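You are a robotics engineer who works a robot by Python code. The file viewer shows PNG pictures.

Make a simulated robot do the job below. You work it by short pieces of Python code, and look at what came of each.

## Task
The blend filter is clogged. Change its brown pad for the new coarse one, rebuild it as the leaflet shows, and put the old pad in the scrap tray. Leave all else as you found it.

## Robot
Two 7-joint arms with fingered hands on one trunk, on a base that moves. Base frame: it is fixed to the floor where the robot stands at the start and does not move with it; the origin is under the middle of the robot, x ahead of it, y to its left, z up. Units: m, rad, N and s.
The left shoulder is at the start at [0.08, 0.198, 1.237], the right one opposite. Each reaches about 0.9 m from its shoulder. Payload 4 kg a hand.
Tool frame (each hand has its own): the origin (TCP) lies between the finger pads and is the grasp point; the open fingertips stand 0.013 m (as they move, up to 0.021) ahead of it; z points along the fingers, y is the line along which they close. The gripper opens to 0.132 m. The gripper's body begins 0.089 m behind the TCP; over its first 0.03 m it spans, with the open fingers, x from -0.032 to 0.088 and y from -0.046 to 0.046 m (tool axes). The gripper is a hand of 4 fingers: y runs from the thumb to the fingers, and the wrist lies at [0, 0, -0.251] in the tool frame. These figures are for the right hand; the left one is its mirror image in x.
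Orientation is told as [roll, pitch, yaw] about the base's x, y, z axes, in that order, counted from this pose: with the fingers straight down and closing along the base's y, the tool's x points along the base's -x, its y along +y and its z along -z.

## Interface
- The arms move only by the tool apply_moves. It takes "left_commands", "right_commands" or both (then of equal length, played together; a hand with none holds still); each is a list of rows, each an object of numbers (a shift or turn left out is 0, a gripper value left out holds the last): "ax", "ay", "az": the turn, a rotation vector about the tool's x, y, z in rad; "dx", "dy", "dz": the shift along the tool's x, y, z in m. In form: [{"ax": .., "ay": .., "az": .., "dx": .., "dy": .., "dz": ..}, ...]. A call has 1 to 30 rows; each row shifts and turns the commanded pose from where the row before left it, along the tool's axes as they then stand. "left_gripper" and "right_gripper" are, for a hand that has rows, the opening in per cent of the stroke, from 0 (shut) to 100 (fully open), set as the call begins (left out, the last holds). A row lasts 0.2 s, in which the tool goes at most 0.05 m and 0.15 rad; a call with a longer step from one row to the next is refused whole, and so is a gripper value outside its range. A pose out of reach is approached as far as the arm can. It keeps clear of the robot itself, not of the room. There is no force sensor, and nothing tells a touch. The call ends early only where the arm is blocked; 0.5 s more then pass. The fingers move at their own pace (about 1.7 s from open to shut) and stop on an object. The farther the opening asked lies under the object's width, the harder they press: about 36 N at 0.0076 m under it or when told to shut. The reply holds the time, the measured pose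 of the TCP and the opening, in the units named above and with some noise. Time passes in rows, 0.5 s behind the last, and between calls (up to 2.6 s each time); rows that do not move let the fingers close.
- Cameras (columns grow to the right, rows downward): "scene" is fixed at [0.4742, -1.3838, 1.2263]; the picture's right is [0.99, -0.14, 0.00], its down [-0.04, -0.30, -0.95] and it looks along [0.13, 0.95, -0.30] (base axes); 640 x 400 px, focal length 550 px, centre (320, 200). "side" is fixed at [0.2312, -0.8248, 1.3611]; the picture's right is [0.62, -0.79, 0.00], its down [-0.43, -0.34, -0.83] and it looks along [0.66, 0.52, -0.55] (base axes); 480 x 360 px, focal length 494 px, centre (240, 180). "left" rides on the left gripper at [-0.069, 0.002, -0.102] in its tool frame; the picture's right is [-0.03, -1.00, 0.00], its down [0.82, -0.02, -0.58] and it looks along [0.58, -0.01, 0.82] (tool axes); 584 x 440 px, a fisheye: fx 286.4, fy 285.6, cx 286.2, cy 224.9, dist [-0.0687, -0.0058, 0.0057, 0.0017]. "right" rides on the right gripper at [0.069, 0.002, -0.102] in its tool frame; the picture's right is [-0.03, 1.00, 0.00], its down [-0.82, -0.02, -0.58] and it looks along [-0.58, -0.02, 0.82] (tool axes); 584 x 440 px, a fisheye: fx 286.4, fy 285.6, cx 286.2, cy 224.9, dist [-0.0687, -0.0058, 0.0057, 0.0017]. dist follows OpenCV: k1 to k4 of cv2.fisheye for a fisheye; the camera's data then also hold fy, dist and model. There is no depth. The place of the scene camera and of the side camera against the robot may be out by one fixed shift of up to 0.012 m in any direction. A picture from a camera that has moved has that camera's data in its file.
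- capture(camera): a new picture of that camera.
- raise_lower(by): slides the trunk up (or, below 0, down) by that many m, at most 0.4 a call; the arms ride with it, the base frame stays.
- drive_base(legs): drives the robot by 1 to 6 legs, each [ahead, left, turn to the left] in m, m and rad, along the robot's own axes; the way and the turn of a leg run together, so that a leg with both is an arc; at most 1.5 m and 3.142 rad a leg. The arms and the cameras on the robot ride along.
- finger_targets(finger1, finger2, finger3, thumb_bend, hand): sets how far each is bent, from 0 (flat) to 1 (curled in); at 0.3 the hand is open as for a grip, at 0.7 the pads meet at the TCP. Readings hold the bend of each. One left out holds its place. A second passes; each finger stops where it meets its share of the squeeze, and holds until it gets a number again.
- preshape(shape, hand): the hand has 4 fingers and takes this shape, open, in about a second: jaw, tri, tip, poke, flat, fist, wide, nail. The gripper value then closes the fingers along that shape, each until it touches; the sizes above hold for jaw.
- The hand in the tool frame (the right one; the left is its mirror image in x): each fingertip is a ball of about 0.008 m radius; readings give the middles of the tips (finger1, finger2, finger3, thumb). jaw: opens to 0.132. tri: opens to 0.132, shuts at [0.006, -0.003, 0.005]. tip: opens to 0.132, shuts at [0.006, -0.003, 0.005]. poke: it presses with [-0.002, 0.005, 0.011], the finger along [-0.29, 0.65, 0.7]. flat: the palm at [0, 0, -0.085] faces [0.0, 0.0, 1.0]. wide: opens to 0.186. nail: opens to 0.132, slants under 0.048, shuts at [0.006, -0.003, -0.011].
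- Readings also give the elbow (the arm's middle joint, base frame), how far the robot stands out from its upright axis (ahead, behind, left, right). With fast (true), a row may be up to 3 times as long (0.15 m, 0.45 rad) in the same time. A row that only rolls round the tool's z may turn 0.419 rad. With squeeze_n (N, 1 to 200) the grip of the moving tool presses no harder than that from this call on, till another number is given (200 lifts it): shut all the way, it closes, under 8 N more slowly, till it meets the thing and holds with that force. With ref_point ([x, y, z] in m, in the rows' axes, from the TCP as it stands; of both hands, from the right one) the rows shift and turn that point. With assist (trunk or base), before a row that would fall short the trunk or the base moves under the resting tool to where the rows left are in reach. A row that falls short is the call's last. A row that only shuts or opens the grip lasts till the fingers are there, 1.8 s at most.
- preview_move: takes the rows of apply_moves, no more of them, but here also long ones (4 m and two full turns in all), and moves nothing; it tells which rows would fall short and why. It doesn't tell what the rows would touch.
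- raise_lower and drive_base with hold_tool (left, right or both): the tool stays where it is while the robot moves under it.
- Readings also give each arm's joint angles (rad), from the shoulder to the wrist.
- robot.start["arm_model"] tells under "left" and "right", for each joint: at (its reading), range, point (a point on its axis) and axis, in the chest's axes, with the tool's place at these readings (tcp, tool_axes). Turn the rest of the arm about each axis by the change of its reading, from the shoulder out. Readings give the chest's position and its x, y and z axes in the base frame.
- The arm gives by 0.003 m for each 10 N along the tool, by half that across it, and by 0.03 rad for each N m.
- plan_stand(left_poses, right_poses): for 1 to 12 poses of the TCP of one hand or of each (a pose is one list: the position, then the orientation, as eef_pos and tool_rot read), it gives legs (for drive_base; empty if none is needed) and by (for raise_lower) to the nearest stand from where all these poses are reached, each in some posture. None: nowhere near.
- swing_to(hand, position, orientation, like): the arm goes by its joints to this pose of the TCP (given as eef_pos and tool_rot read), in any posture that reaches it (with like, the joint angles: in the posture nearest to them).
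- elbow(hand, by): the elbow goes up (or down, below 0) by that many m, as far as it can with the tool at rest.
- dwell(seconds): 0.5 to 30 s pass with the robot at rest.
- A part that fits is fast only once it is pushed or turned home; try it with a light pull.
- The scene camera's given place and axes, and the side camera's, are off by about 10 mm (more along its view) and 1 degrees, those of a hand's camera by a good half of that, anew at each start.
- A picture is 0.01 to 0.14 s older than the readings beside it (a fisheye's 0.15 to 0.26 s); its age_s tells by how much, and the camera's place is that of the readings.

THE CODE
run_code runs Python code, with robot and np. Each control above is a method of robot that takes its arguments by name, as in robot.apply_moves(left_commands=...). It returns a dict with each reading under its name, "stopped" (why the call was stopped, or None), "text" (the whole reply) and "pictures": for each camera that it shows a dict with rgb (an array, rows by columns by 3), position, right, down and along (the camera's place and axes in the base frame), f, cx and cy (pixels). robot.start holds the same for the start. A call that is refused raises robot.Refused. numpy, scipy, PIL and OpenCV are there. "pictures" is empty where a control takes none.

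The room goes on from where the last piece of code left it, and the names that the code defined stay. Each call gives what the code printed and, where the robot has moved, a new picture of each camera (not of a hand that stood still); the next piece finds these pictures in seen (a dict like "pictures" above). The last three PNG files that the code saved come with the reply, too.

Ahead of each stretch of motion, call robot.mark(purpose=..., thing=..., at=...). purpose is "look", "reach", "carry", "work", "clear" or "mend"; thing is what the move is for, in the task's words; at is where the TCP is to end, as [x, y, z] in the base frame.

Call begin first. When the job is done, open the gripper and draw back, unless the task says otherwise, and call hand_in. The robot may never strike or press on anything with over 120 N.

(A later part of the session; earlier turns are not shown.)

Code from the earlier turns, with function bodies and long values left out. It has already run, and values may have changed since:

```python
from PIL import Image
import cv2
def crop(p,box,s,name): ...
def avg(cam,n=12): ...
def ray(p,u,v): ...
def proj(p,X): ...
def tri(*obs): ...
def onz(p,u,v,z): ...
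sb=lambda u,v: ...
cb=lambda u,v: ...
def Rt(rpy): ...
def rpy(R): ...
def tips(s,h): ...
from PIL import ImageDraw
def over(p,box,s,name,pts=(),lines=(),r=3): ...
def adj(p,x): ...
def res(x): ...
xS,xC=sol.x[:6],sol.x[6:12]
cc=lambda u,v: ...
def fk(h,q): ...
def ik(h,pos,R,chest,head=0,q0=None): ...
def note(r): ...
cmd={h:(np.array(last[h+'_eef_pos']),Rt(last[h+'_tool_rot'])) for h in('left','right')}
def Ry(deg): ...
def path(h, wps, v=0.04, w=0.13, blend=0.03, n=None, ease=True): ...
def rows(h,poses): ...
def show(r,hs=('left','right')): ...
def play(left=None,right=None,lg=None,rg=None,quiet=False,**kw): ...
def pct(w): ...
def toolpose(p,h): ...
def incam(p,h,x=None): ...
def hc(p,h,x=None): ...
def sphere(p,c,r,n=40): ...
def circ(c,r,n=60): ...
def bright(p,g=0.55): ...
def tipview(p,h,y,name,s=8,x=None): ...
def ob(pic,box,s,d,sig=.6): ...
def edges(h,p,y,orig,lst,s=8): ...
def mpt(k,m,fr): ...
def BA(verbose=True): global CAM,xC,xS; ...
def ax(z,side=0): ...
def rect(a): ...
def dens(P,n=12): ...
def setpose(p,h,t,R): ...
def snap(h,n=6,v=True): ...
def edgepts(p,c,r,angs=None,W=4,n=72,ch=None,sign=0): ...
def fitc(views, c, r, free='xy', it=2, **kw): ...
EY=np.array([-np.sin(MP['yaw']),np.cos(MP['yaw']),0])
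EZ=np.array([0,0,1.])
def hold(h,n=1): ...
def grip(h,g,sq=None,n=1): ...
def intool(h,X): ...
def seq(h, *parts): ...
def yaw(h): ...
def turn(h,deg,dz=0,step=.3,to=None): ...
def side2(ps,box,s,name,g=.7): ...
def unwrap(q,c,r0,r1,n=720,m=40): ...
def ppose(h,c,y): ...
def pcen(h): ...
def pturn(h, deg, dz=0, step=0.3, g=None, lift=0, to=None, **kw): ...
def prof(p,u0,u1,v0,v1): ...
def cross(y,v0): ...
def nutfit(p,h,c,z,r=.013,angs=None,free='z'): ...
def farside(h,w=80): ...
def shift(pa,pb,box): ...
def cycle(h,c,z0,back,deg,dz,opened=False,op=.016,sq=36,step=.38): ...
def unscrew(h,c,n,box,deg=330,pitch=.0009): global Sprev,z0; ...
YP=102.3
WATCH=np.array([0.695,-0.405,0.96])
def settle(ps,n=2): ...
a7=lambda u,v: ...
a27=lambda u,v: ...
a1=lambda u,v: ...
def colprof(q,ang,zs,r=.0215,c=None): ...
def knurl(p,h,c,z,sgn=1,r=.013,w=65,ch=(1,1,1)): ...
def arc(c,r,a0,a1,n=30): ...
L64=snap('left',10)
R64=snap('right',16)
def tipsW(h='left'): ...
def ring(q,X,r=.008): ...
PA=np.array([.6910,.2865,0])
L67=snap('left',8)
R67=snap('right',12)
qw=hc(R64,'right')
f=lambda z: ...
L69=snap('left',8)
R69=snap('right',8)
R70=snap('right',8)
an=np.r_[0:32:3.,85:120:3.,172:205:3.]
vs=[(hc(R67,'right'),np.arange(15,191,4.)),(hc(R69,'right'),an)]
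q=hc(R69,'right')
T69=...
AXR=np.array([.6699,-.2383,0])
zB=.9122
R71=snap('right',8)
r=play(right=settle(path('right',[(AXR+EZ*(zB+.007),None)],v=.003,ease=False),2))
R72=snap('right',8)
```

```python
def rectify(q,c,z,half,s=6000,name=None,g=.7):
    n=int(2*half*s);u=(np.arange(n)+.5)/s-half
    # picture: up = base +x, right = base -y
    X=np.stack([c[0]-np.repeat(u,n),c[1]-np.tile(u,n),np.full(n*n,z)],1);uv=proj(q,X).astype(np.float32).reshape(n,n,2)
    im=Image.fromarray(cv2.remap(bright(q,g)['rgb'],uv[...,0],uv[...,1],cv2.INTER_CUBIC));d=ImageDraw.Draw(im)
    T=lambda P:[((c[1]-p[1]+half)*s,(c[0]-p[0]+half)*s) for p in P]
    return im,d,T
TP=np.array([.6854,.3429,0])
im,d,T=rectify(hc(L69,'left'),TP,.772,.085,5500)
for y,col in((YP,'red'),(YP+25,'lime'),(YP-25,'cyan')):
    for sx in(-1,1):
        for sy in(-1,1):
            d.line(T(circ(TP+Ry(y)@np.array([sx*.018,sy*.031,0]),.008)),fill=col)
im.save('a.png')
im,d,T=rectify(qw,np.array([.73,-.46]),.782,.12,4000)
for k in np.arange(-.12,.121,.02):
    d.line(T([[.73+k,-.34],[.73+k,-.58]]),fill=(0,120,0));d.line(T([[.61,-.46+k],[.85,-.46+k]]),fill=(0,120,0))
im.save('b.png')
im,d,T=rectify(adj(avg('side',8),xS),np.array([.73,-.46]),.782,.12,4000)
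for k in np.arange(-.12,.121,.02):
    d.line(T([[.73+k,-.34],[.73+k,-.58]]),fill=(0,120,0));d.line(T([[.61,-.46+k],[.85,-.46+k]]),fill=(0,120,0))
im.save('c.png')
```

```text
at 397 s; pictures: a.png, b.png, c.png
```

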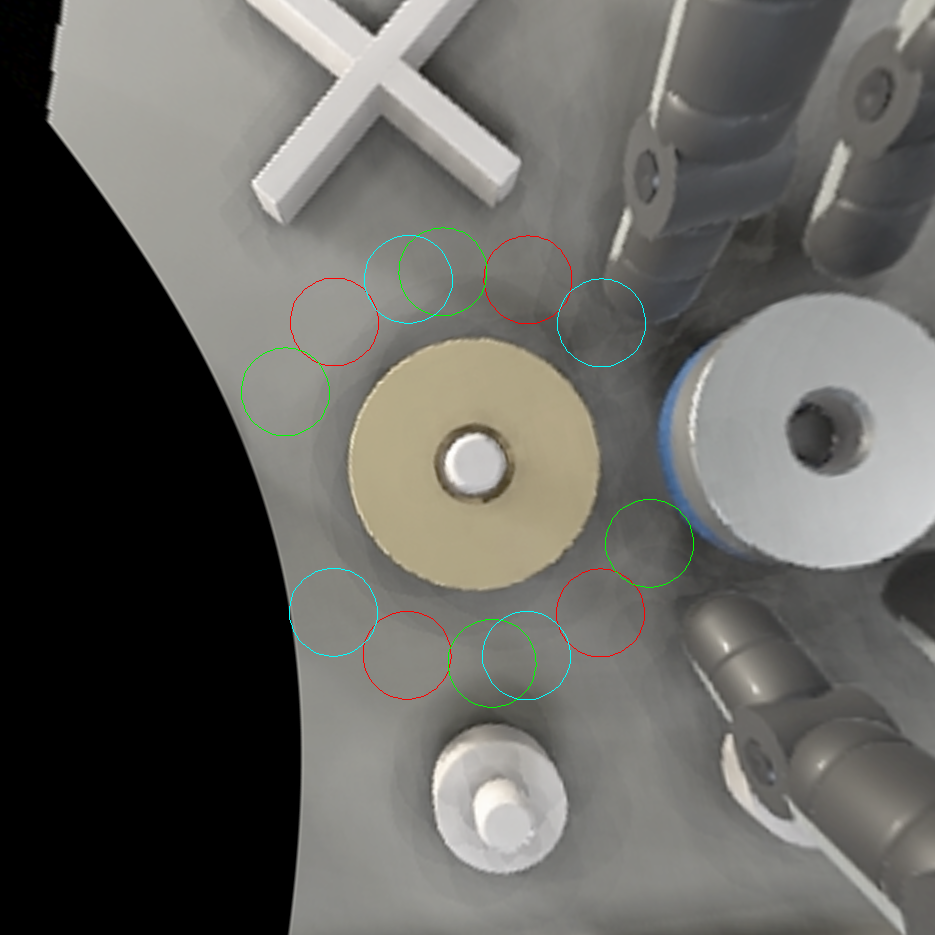

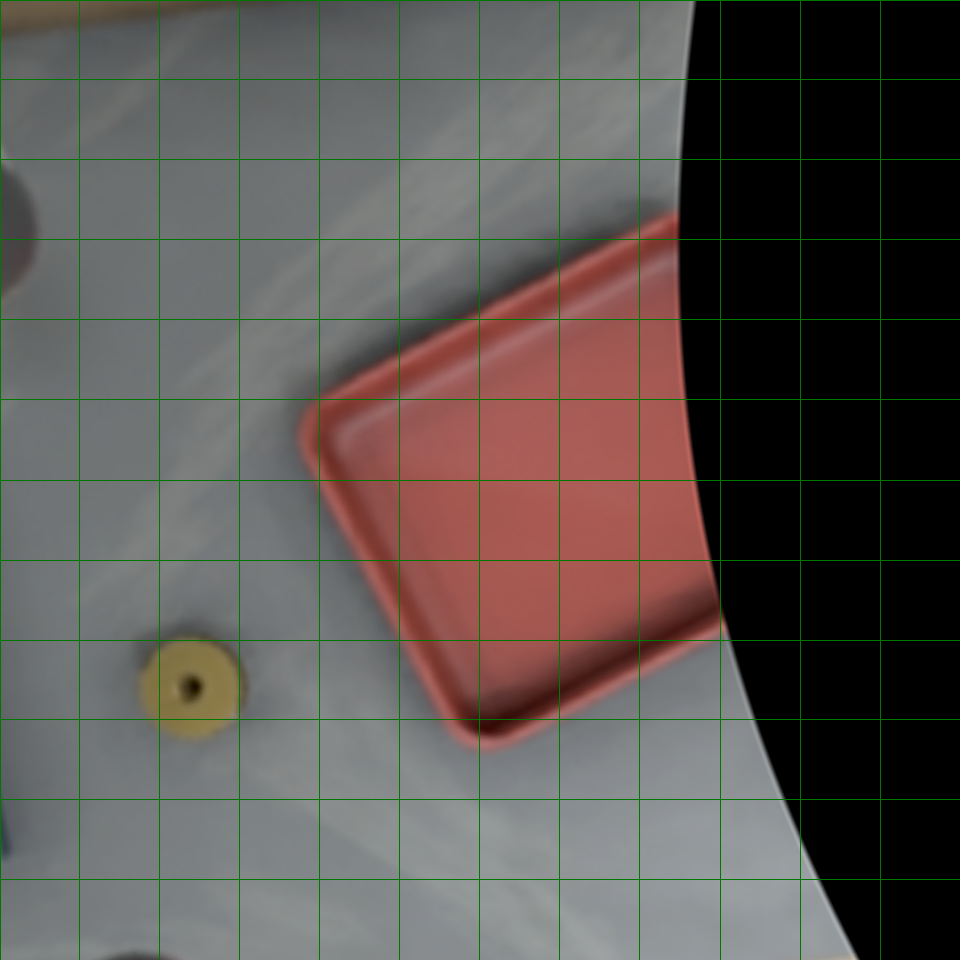

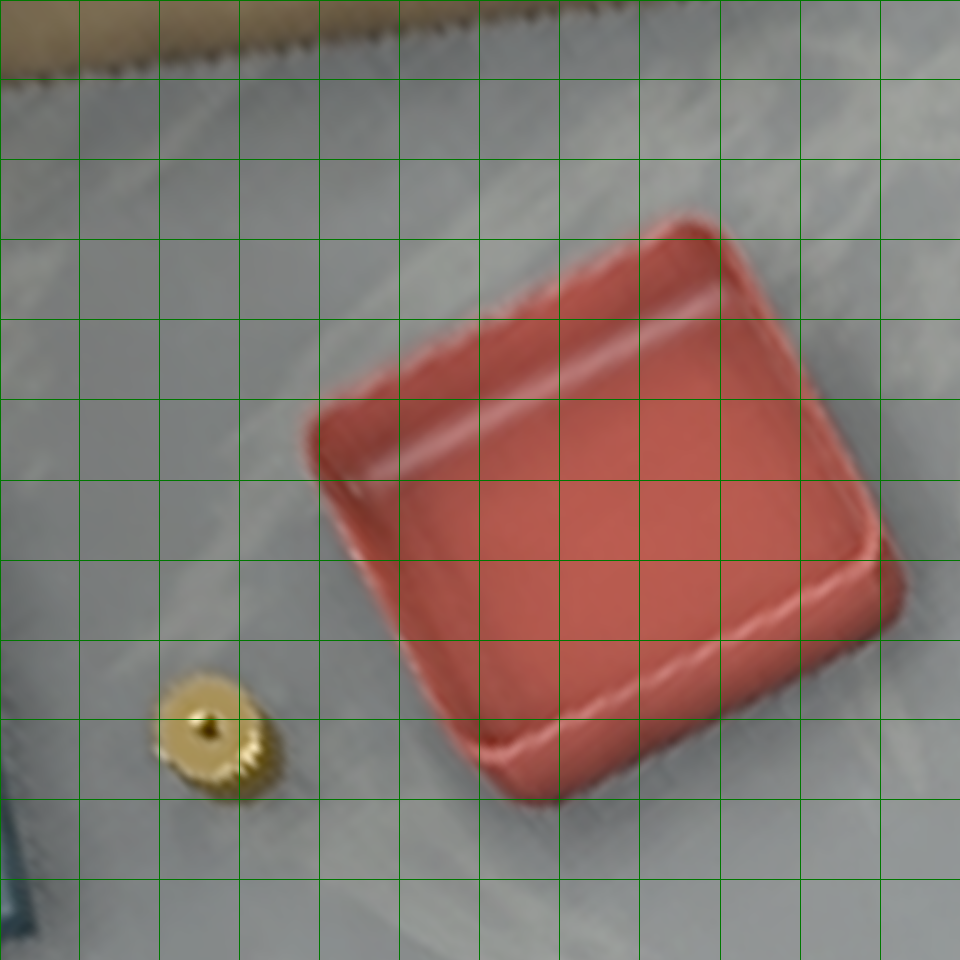

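```python
SC=np.array([.7278,-.487,0])
z0=cmd['right'][0][2]
pr=seq('right',([(AXR+EZ*(z0+.027),None)],dict(v=.006,ease=False)),
 ([(AXR+EZ*1.01,None),(np.array([.692,-.36,1.01]),Ry(78)),(SC+EZ*.87,Ry(32)),(SC+EZ*.7835,Ry(30))],dict(v=.032,w=.135,blend=[.018,.06,.04])))
pl=path('left',[(PA+EZ*.818,None),(TP+EZ*.818,None),(TP+EZ*.7805,None)],v=.012,blend=.014)
print(len(pr),len(pl));print(robot.preview_move(right_commands=rows('right',pr))['text'][:400])
robot.mark(purpose='carry',thing='brown pad',at=[.7278,-.487,.7835])
r=play(left=pl,right=settle(pr,1),lg=pct(.045));print(r['right_fingertips'])
L73=snap('left',8);R73=snap('right',8)
Image.fromarray(bright(R73,.7)['rgb']).resize((1168,880),Image.LANCZOS).save('b.png')
ql=hc(L73,'left');an=np.r_[-140:-10:4.,78:128:4.,-10:35:4.,172:220:4.]
an=np.r_[0:28:3.,84:122:3.,176:205:3.,-110:-45:3.]
x=fitc([(ql,an)],TP+EZ*.7766,.022,'xyz',ch=[1,1,-2],sign=-1);print(intool('left',x))
over(bright(ql,.7),(190,120,370,300),5,'a.png',lines=[circ(x[:3],.022)]+[ring(ql,X) for X in tipsW()])
```

```text
21 12
every row is in reach
right fingertips at the last pose, as now bent (base frame): [[0.702, -0.477, 0.78], [0.733, -0.459, 0.78], [0.754, -0.496, 0.78], [0.722, -0.514, 0.78]]
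t 402.1 stopped None chest [0.2106, -0.0372, 1.3502]
  left [0.6871, 0.3433, 0.7809] [0.002, -0.001, 1.782] w 0.0441 cmd [0.6854 0.3429 0.7805] q [0.298, 0.124, 0.487, 0.967, 2.522, 1.922, -0.808]
  right [0.7279, -0.4877, 0.7847] [0.001, 0.0, 0.525] w 0.0271 cmd [ 0.7278 -0.487   0.7835] q [0.658, 0.311, 0.433, 0.766, 2.569, 1.824, -0.087]
[[0.0185, 0.0213, 0.0051], [-0.018, 0.0206, 0.0055], [-0.0182, -0.0205, 0.0047], [0.0185, -0.021, 0.0052]]
left cam-cmd [ 0.0016 -0.0002  0.0008] read-cmd [0.0017 0.0004 0.0004] mean [ 0.0003 -0.0006  0.0007] rot err [ 0.0006  0.002  -0.0037]
right cam-cmd [-0.0007 -0.0013  0.0006] read-cmd [ 0.0001 -0.0007  0.0012] mean [-0.0007 -0.0001  0.0012] rot err [0.0014 0.001  0.0016]
fit [0.6851 0.3427 0.7767 0.022 ] n 55 med 0.09
[0.0002 0.0004 0.0038]
at 402 s; pictures: scene, right, left, side, b.png, a.png
```

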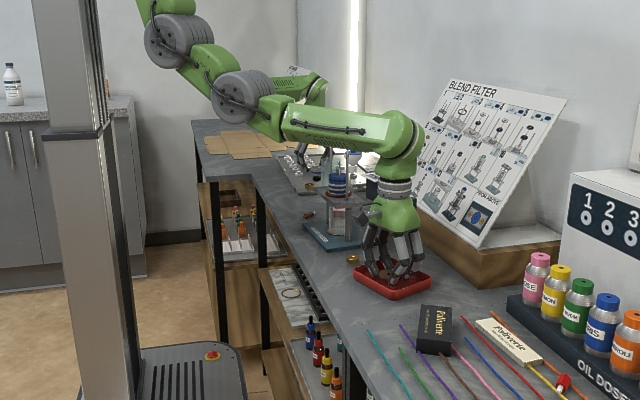

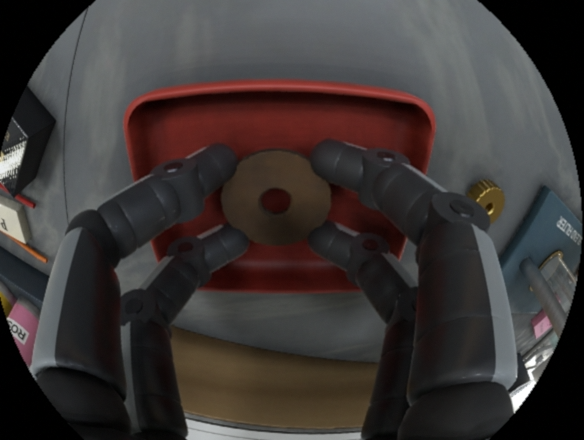

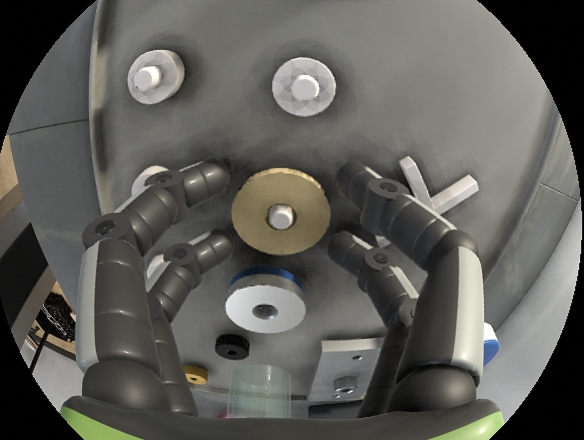

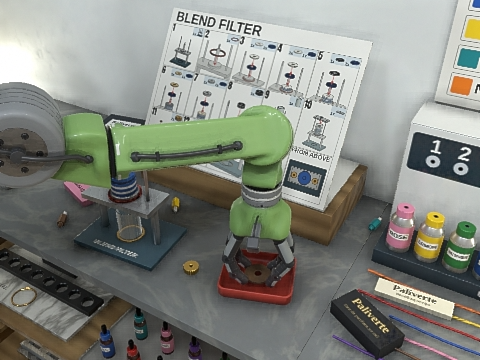

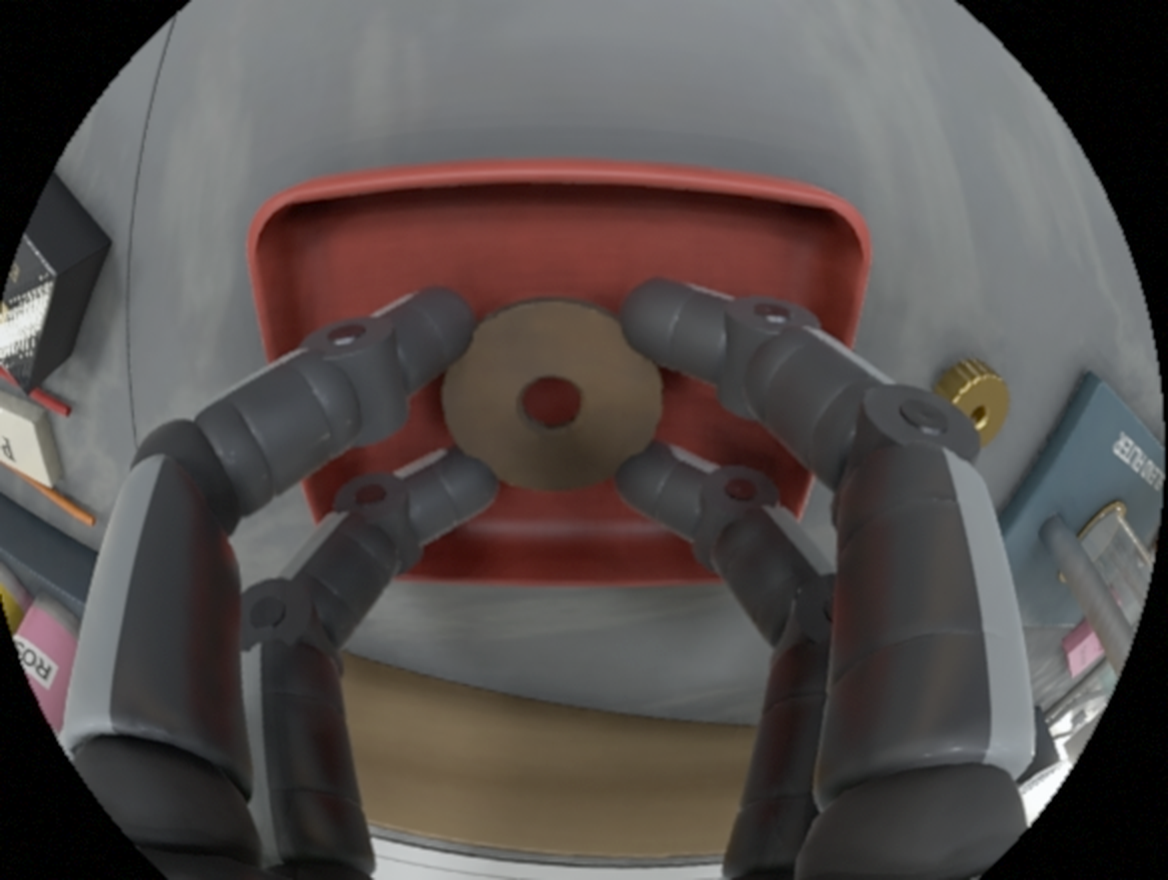

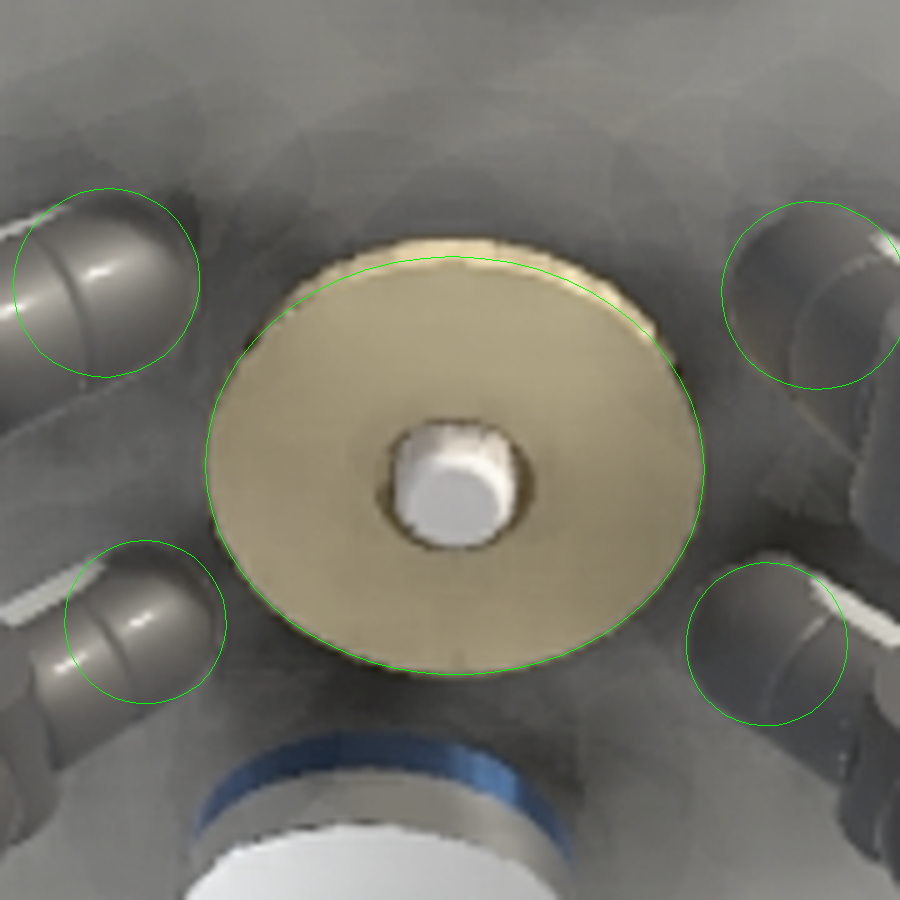

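```python
r=play(right=path('right',[(SC+EZ*.7805,None)],ease=False),quiet=True)
robot.mark(purpose='reach',thing='new coarse pad',at=[.6854,.3429,.7805])
r=play(left=hold('left',1),right=hold('right',1),lg=0,rg=pct(.040),squeeze_n=5);print(r['left_fingertips'],r['right_fingertips'])
L74=snap('left',8);R74=snap('right',8)
side2([R73,R74],(190,110,370,290),4,'b.png',.6)
ql=hc(L74,'left');x=fitc([(ql,an)],TP+EZ*.7766,.022,'xyz',ch=[1,1,-2],sign=-1);print(intool('left',x))
over(bright(ql,.7),(190,120,370,300),5,'a.png',lines=[circ(x[:3],.022)])
```

```text
t 403.9 stopped None chest [0.2108, -0.0374, 1.3501]
  left [0.6872, 0.3432, 0.7808] [0.002, -0.001, 1.782] w 0.0262 cmd [0.6854 0.3429 0.7805] q [0.298, 0.126, 0.485, 0.967, 2.522, 1.922, -0.808]
  right [0.7279, -0.4869, 0.7795] [0.001, 0.0, 0.525] w 0.0392 cmd [ 0.7278 -0.487   0.7805] q [0.656, 0.316, 0.422, 0.761, 2.574, 1.81, -0.08]
[[-0.0175, 0.0212, 0.0048], [0.0179, 0.0213, 0.0051], [0.019, -0.0205, 0.0056], [-0.0192, -0.0201, 0.0049]] [[0.0183, 0.0276, 0.0057], [-0.017, 0.0278, 0.0052], [-0.0175, -0.0271, 0.005], [0.0194, -0.0284, 0.0061]]
left cam-cmd [ 0.0018 -0.0003  0.0008] read-cmd [0.0018 0.0003 0.0003] mean [ 0.0005 -0.0007  0.0007] rot err [ 0.0006  0.0021 -0.0037]
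right cam-cmd [-0.0004 -0.001   0.    ] read-cmd [ 0.0001  0.0001 -0.001 ] mean [-0.0005 -0.0002  0.001 ] rot err [0.0015 0.0016 0.0022]
fit [0.6852 0.3426 0.7772 0.022 ] n 55 med 0.13
[0.0002 0.0003 0.0033]
at 404 s; pictures: scene, right, left, side, b.png, a.png
```

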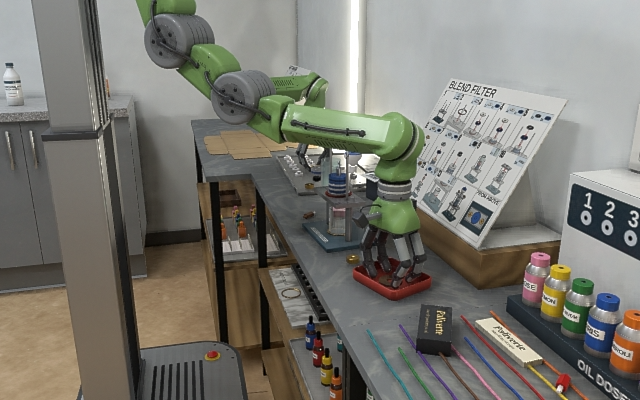

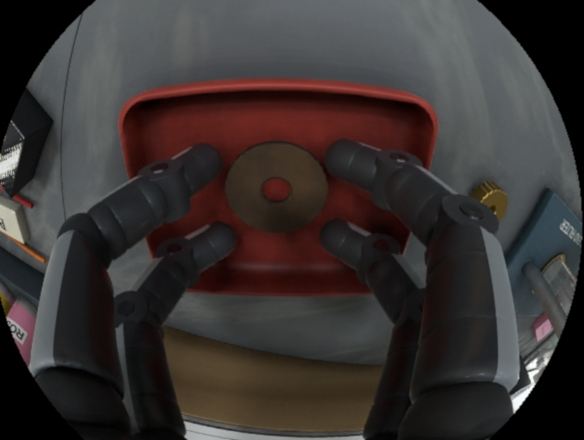

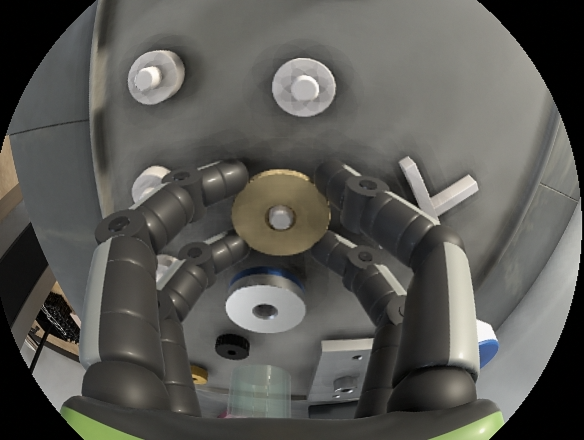

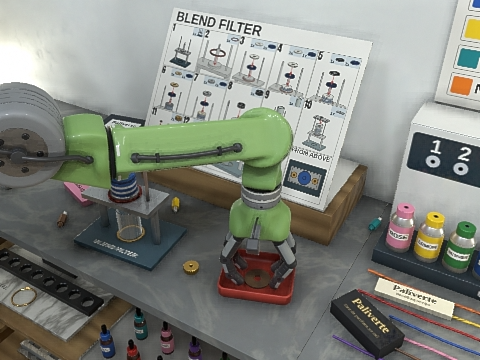

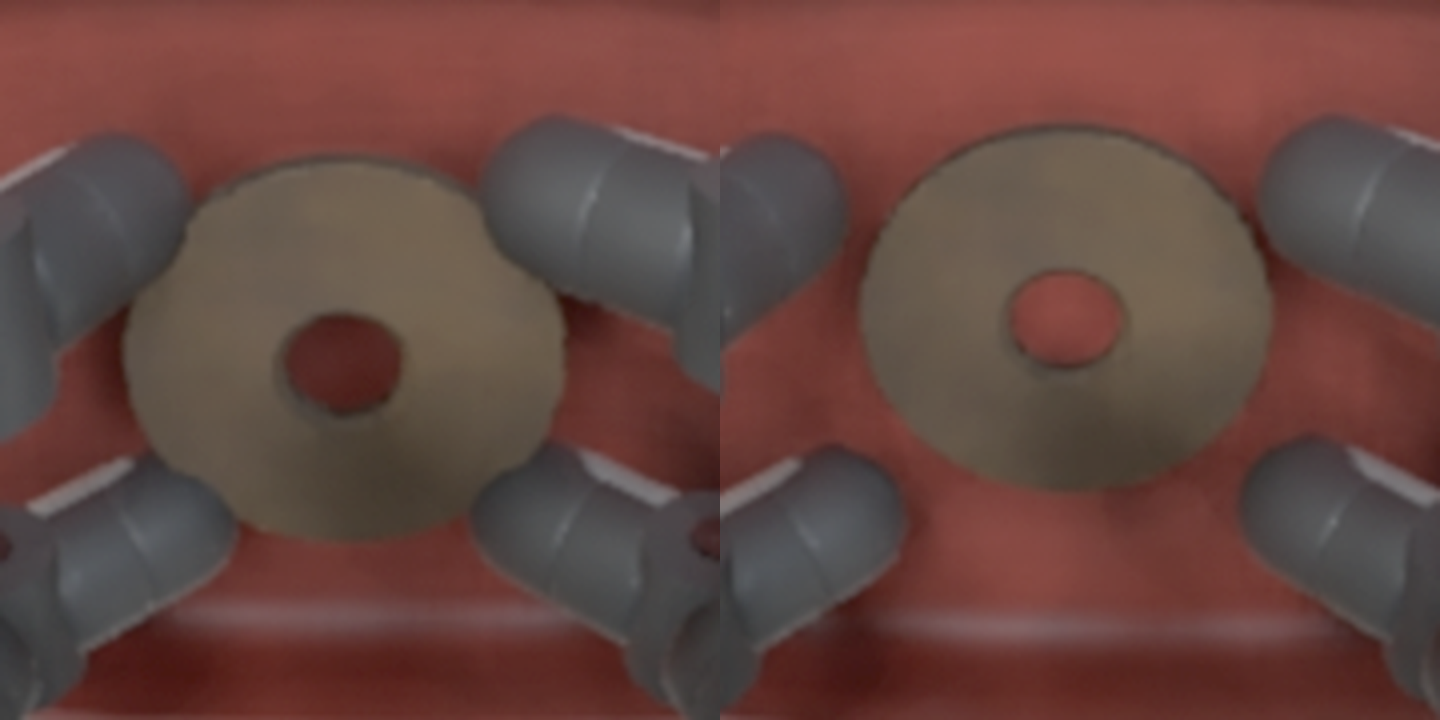

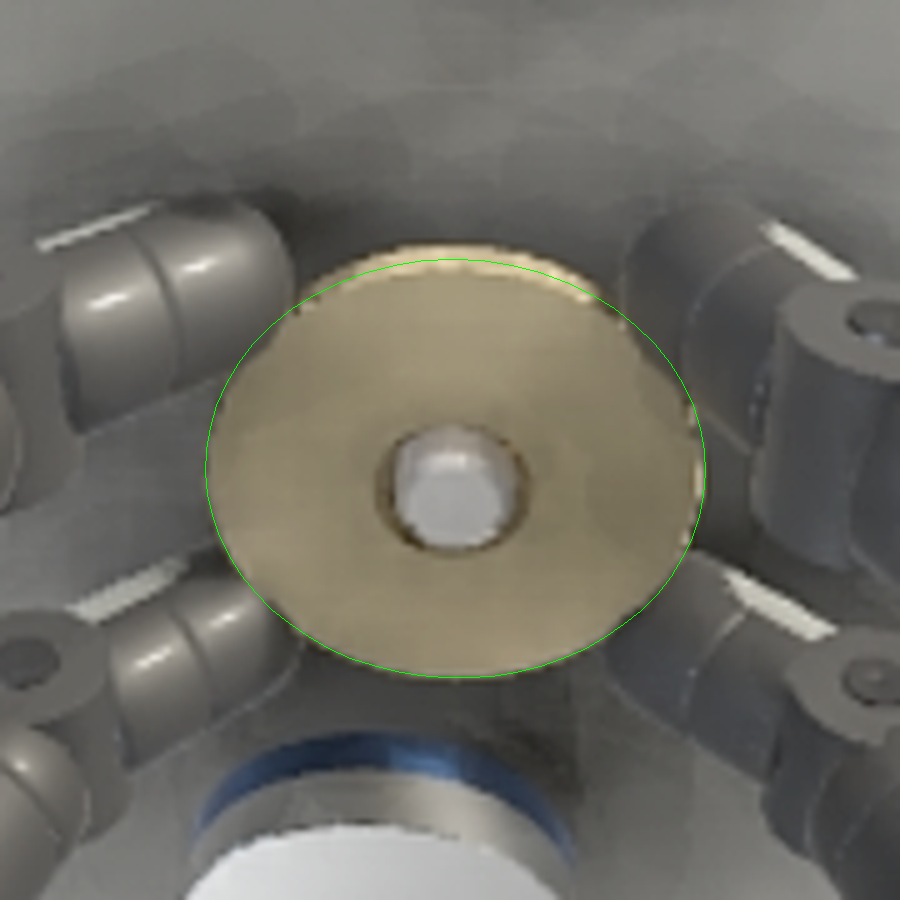

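```python
AXS=np.array([.6706,-.2376,0])
pl=seq('left',([(TP+EZ*.794,None)],dict(v=.007,ease=False)),
 ([(TP+EZ*.92,None),(AXS+EY*.14+EZ*1.012,None),(AXS+EZ*1.012,None),(AXS+EZ*.955,None)],dict(v=.038,blend=[.06,.08,.02])),
 ([(AXS+EZ*.936,None)],dict(v=.01,ease=False)))
pr=path('right',[(SC+EZ*.86,Ry(32)),(np.array(WATCH)-EZ*.01+np.array([.01,-.02,0]),Ry(85)),(np.array(WATCH),Ry(102.5))],v=.025,blend=[.04,.03])
print(len(pl),len(pr))
robot.mark(purpose='carry',thing='new coarse pad',at=[.6706,-.2376,.914])
r=play(left=settle(pl,2),right=pr);print(r['left_fingertips'])
L75=snap('left',10);R75=snap('right',12);ql=hc(L75,'left');qr=hc(R75,'right')
x=fitc([(ql,an)],AXS+EZ*.9327,.022,'xyz',ch=[1,1,-2],sign=-1);print(intool('left',x))
over(bright(ql,.8),(230,150,330,270),8,'a.png',lines=[circ(x[:3],.022),circ(x[:3],.0068),circ(AXS+EZ*.935,.002),circ(AXS+EZ*.920,.006)])
over(bright(qr,.6),(215,275,325,385),8,'b.png')
```

```text
26 14
t 410.3 stopped None chest [0.2119, -0.0396, 1.3553]
  left [0.6713, -0.2377, 0.9376] [0.002, -0.001, 1.782] w 0.0248 cmd [ 0.6706 -0.2376  0.936 ] q [-0.888, 0.606, 0.487, 0.653, 2.384, 2.169, 0.243]
  right [0.6958, -0.4049, 0.9603] [0.004, -0.003, 1.787] w 0.0394 cmd [ 0.695 -0.405  0.96 ] q [0.529, -0.232, 1.307, 0.843, 2.173, 2.478, -1.613]
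[[-0.0175, 0.0212, 0.0048], [0.0179, 0.0213, 0.0051], [0.019, -0.0205, 0.0056], [-0.0192, -0.0201, 0.0049]]
left cam-cmd [0.     0.0011 0.0019] read-cmd [ 0.0007 -0.0001  0.0016] mean [ 0.0006 -0.0005  0.0009] rot err [-0.0001  0.0023 -0.003 ]
right cam-cmd [ 0.0001  0.0009 -0.0003] read-cmd [0.0008 0.0001 0.0003] mean [-0.0002 -0.0002  0.0009] rot err [ 0.0021  0.0052 -0.0035]
fit [ 0.6707 -0.2389  0.9321  0.022 ] n 55 med 0.12
[0.0013 0.0002 0.0039]
at 410 s; pictures: scene, right, left, side, a.png, b.png
```

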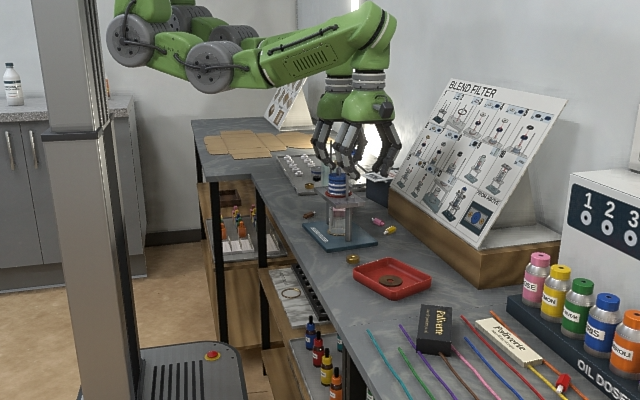

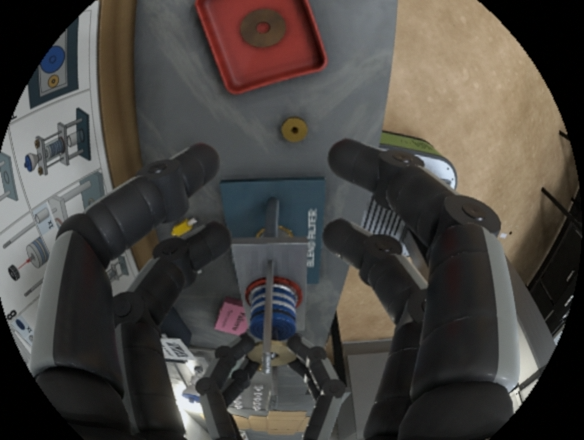

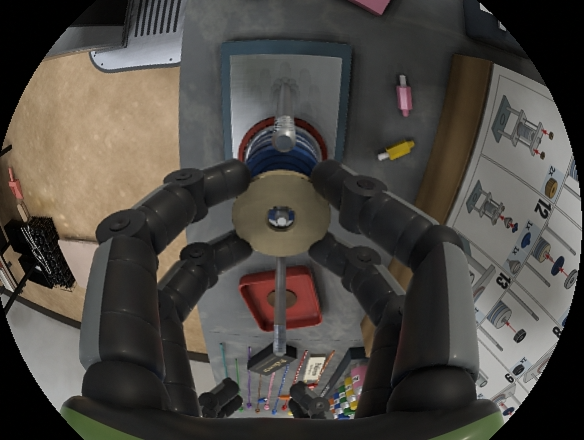

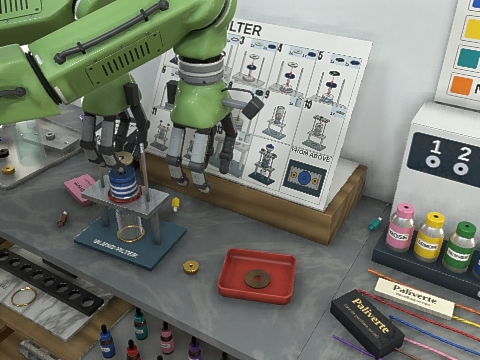

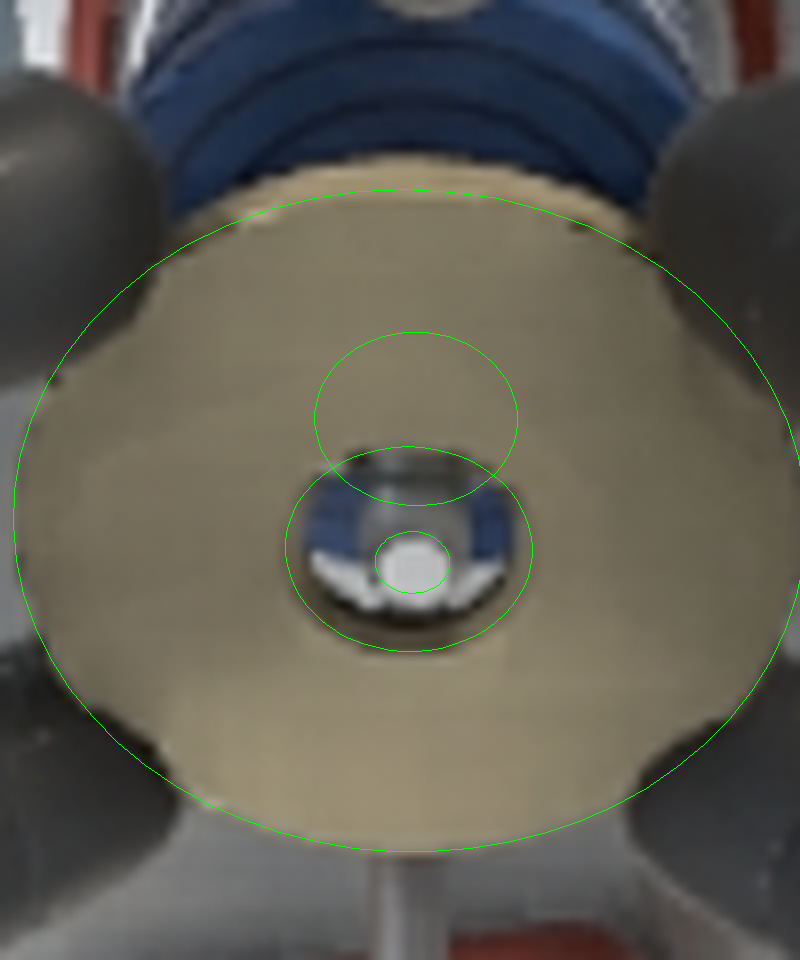

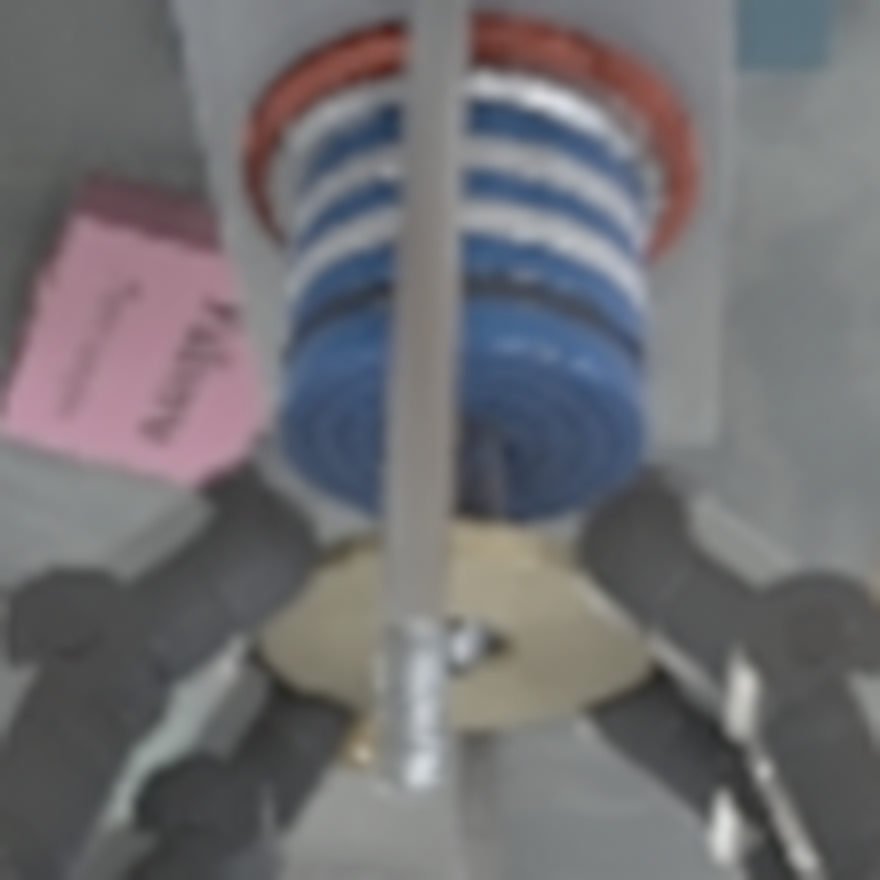

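```python
AXP=AXS+EY*.0004
r=play(left=settle(path('left',[(AXP+EZ*.932,None),(AXP+EZ*.9155,None)],v=.004,blend=.001),1));print(r['left_fingertips'])
L76=snap('left',10);R76=snap('right',12);ql=hc(L76,'left');qr=hc(R76,'right')
x=fitc([(ql,an)],AXS+EZ*.912,.022,'xyz',ch=[1,1,-2],sign=-1);print(intool('left',x))
side2([L75,L76],(220,150,340,270),6,'a.png',.8)
over(bright(qr,.6),(215,275,325,385),8,'b.png')
```

```text
t 412.6 stopped None chest [0.2119, -0.0396, 1.3553]
  left [0.6695, -0.2385, 0.916] [0.002, -0.003, 1.782] w 0.0264 cmd [ 0.6705 -0.2372  0.9155] q [-0.888, 0.618, 0.428, 0.651, 2.428, 2.096, 0.286]
[[-0.0184, 0.0212, 0.0043], [0.0179, 0.0213, 0.0051], [0.019, -0.0205, 0.0056], [-0.0188, -0.0189, 0.0044]]
left cam-cmd [-0.002  -0.0003  0.001 ] read-cmd [-0.001  -0.0013  0.0005] mean [ 0.0004 -0.0005  0.0009] rot err [ 0.0008  0.0032 -0.0039]
right cam-cmd [ 0.0001  0.0007 -0.0002] read-cmd [0.0008 0.     0.0004] mean [-0.0001 -0.0001  0.0007] rot err [ 0.0022  0.0051 -0.0036]
fit [ 0.6704 -0.2386  0.9115  0.022 ] n 42 med 0.11
[0.0013 0.0004 0.004 ]
at 413 s; pictures: scene, left, side, a.png, b.png
```

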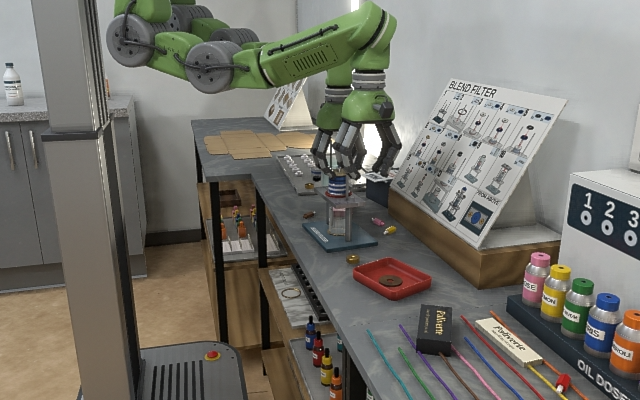

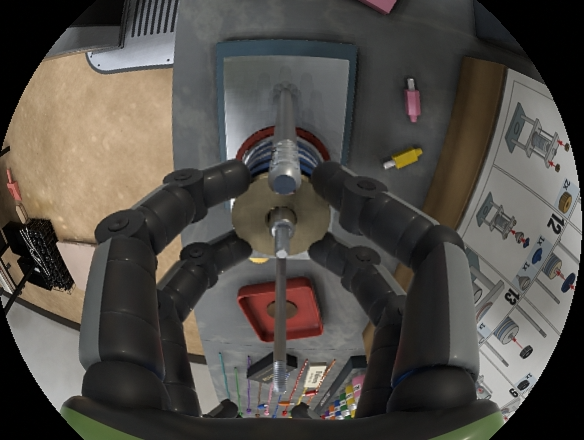

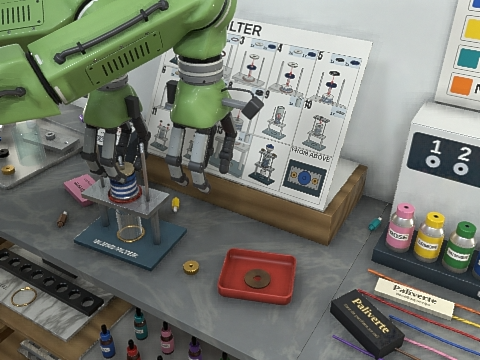

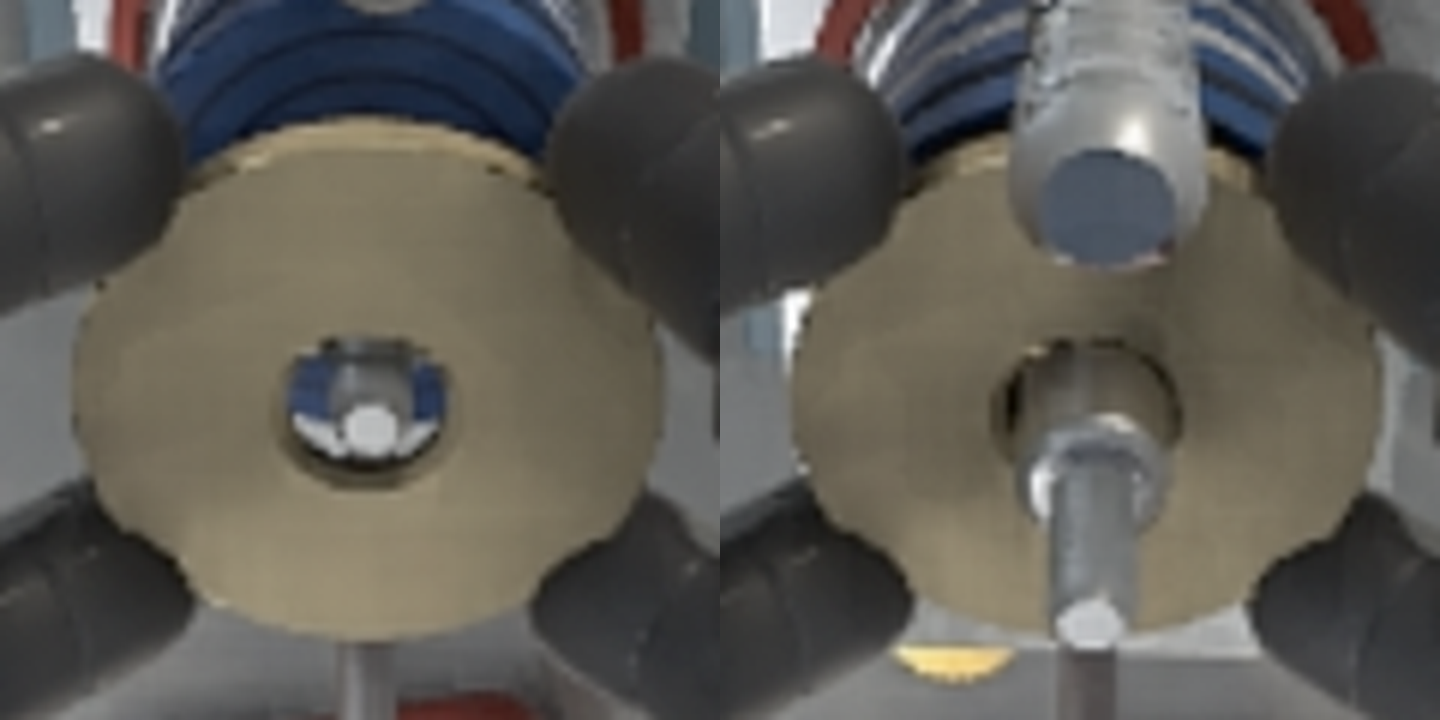

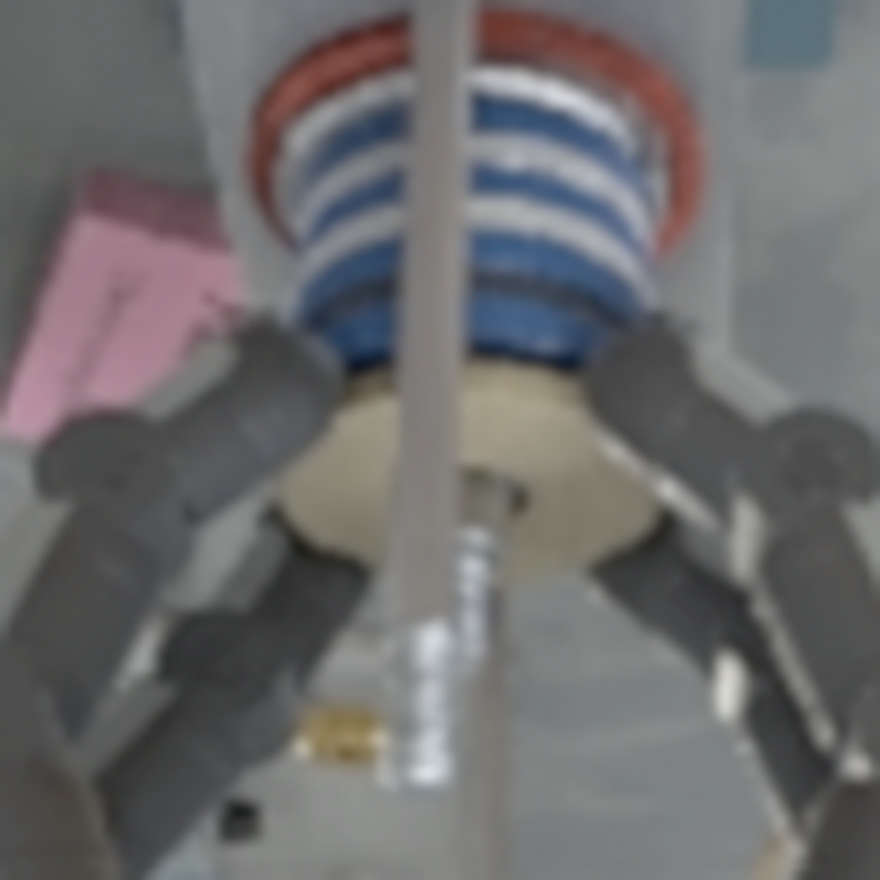

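```python
ql=hc(L69,'left');xd=fitc([(ql,np.r_[-170:20:5.])],PA+EZ*.787,.022,'xyz');print(xd)
robot.mark(purpose='clear',thing='new coarse pad',at=[.6705,-.2372,1.01])
r=grip('left',pct(.046))
L77=snap('left',8);R77=snap('right',12)
side2([R64,R77],(225,275,325,385),7,'b.png',.6)
robot.mark(purpose='reach',thing='grey disc and top blue spacer',at=[float(xd[0]),float(xd[1]),.781])
PA2=np.array([xd[0],xd[1]-.0005,0])
pl=path('left',[(AXP+EZ*1.012,None),(AXS+EY*.14+EZ*1.012,None),(PA2+EZ*.92,None),(PA2+EZ*.7812,None)],v=.038,blend=[.03,.08,.06])
r=play(left=settle(pl,2));print(r['left_fingertips'])
L78=snap('left',8);ql=hc(L78,'left');xd=fitc([(ql,np.r_[-170:20:5.])],PA+EZ*.787,.022,'xyz');print(intool('left',xd))
side2([L64,L78],(200,130,360,290),4,'a.png',.7)
crop(bright(avg('side',16),.7),(80,125,165,210),11,'c.png')
```

```text
fit [0.69   0.2864 0.7856 0.022 ] n 38 med 0.06
[0.69   0.2864 0.7856 0.022 ]
t 413.9 stopped None chest [0.2119, -0.0395, 1.3553]
  left [0.6698, -0.2386, 0.9165] [0.002, -0.001, 1.782] w 0.0461 cmd [ 0.6705 -0.2372  0.9155] q [-0.888, 0.62, 0.428, 0.651, 2.428, 2.096, 0.286]
  tips [[-0.0174, 0.03, 0.005], [0.0176, 0.0312, 0.0052], [0.0178, -0.032, 0.0055], [-0.0189, -0.031, 0.0044]] bend [0.57, 0.56, 0.56, 0.56]
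left cam-cmd [-0.0017 -0.0004  0.0015] read-cmd [-0.0007 -0.0014  0.001 ] mean [ 0.0003 -0.0004  0.001 ] rot err [-0.0003  0.0027 -0.0039]
right cam-cmd [ 0.0001  0.0007 -0.0003] read-cmd [0.0008 0.     0.0003] mean [-0.     -0.0001  0.0005] rot err [ 0.0022  0.0052 -0.0036]
t 419.5 stopped None chest [0.212, -0.0372, 1.3556]
  left [0.6916, 0.2856, 0.7826] [0.002, -0.001, 1.782] w 0.0467 cmd [0.69   0.2859 0.7812] q [0.175, -0.017, 0.726, 0.817, 2.557, 1.848, -0.648]
[[-0.0174, 0.03, 0.005], [0.0176, 0.0312, 0.0052], [0.0178, -0.032, 0.0055], [-0.0189, -0.031, 0.0044]]
left cam-cmd [0.0001 0.0007 0.0014] read-cmd [ 0.0016 -0.0003  0.0014] mean [ 0.0003 -0.0002  0.0013] rot err [ 0.0001  0.0023 -0.0029]
fit [0.6906 0.2854 0.7853 0.022 ] n 38 med 0.04
[ 0.0007 -0.0004 -0.0041]
at 420 s; pictures: scene, left, side, b.png, a.png, c.png
```

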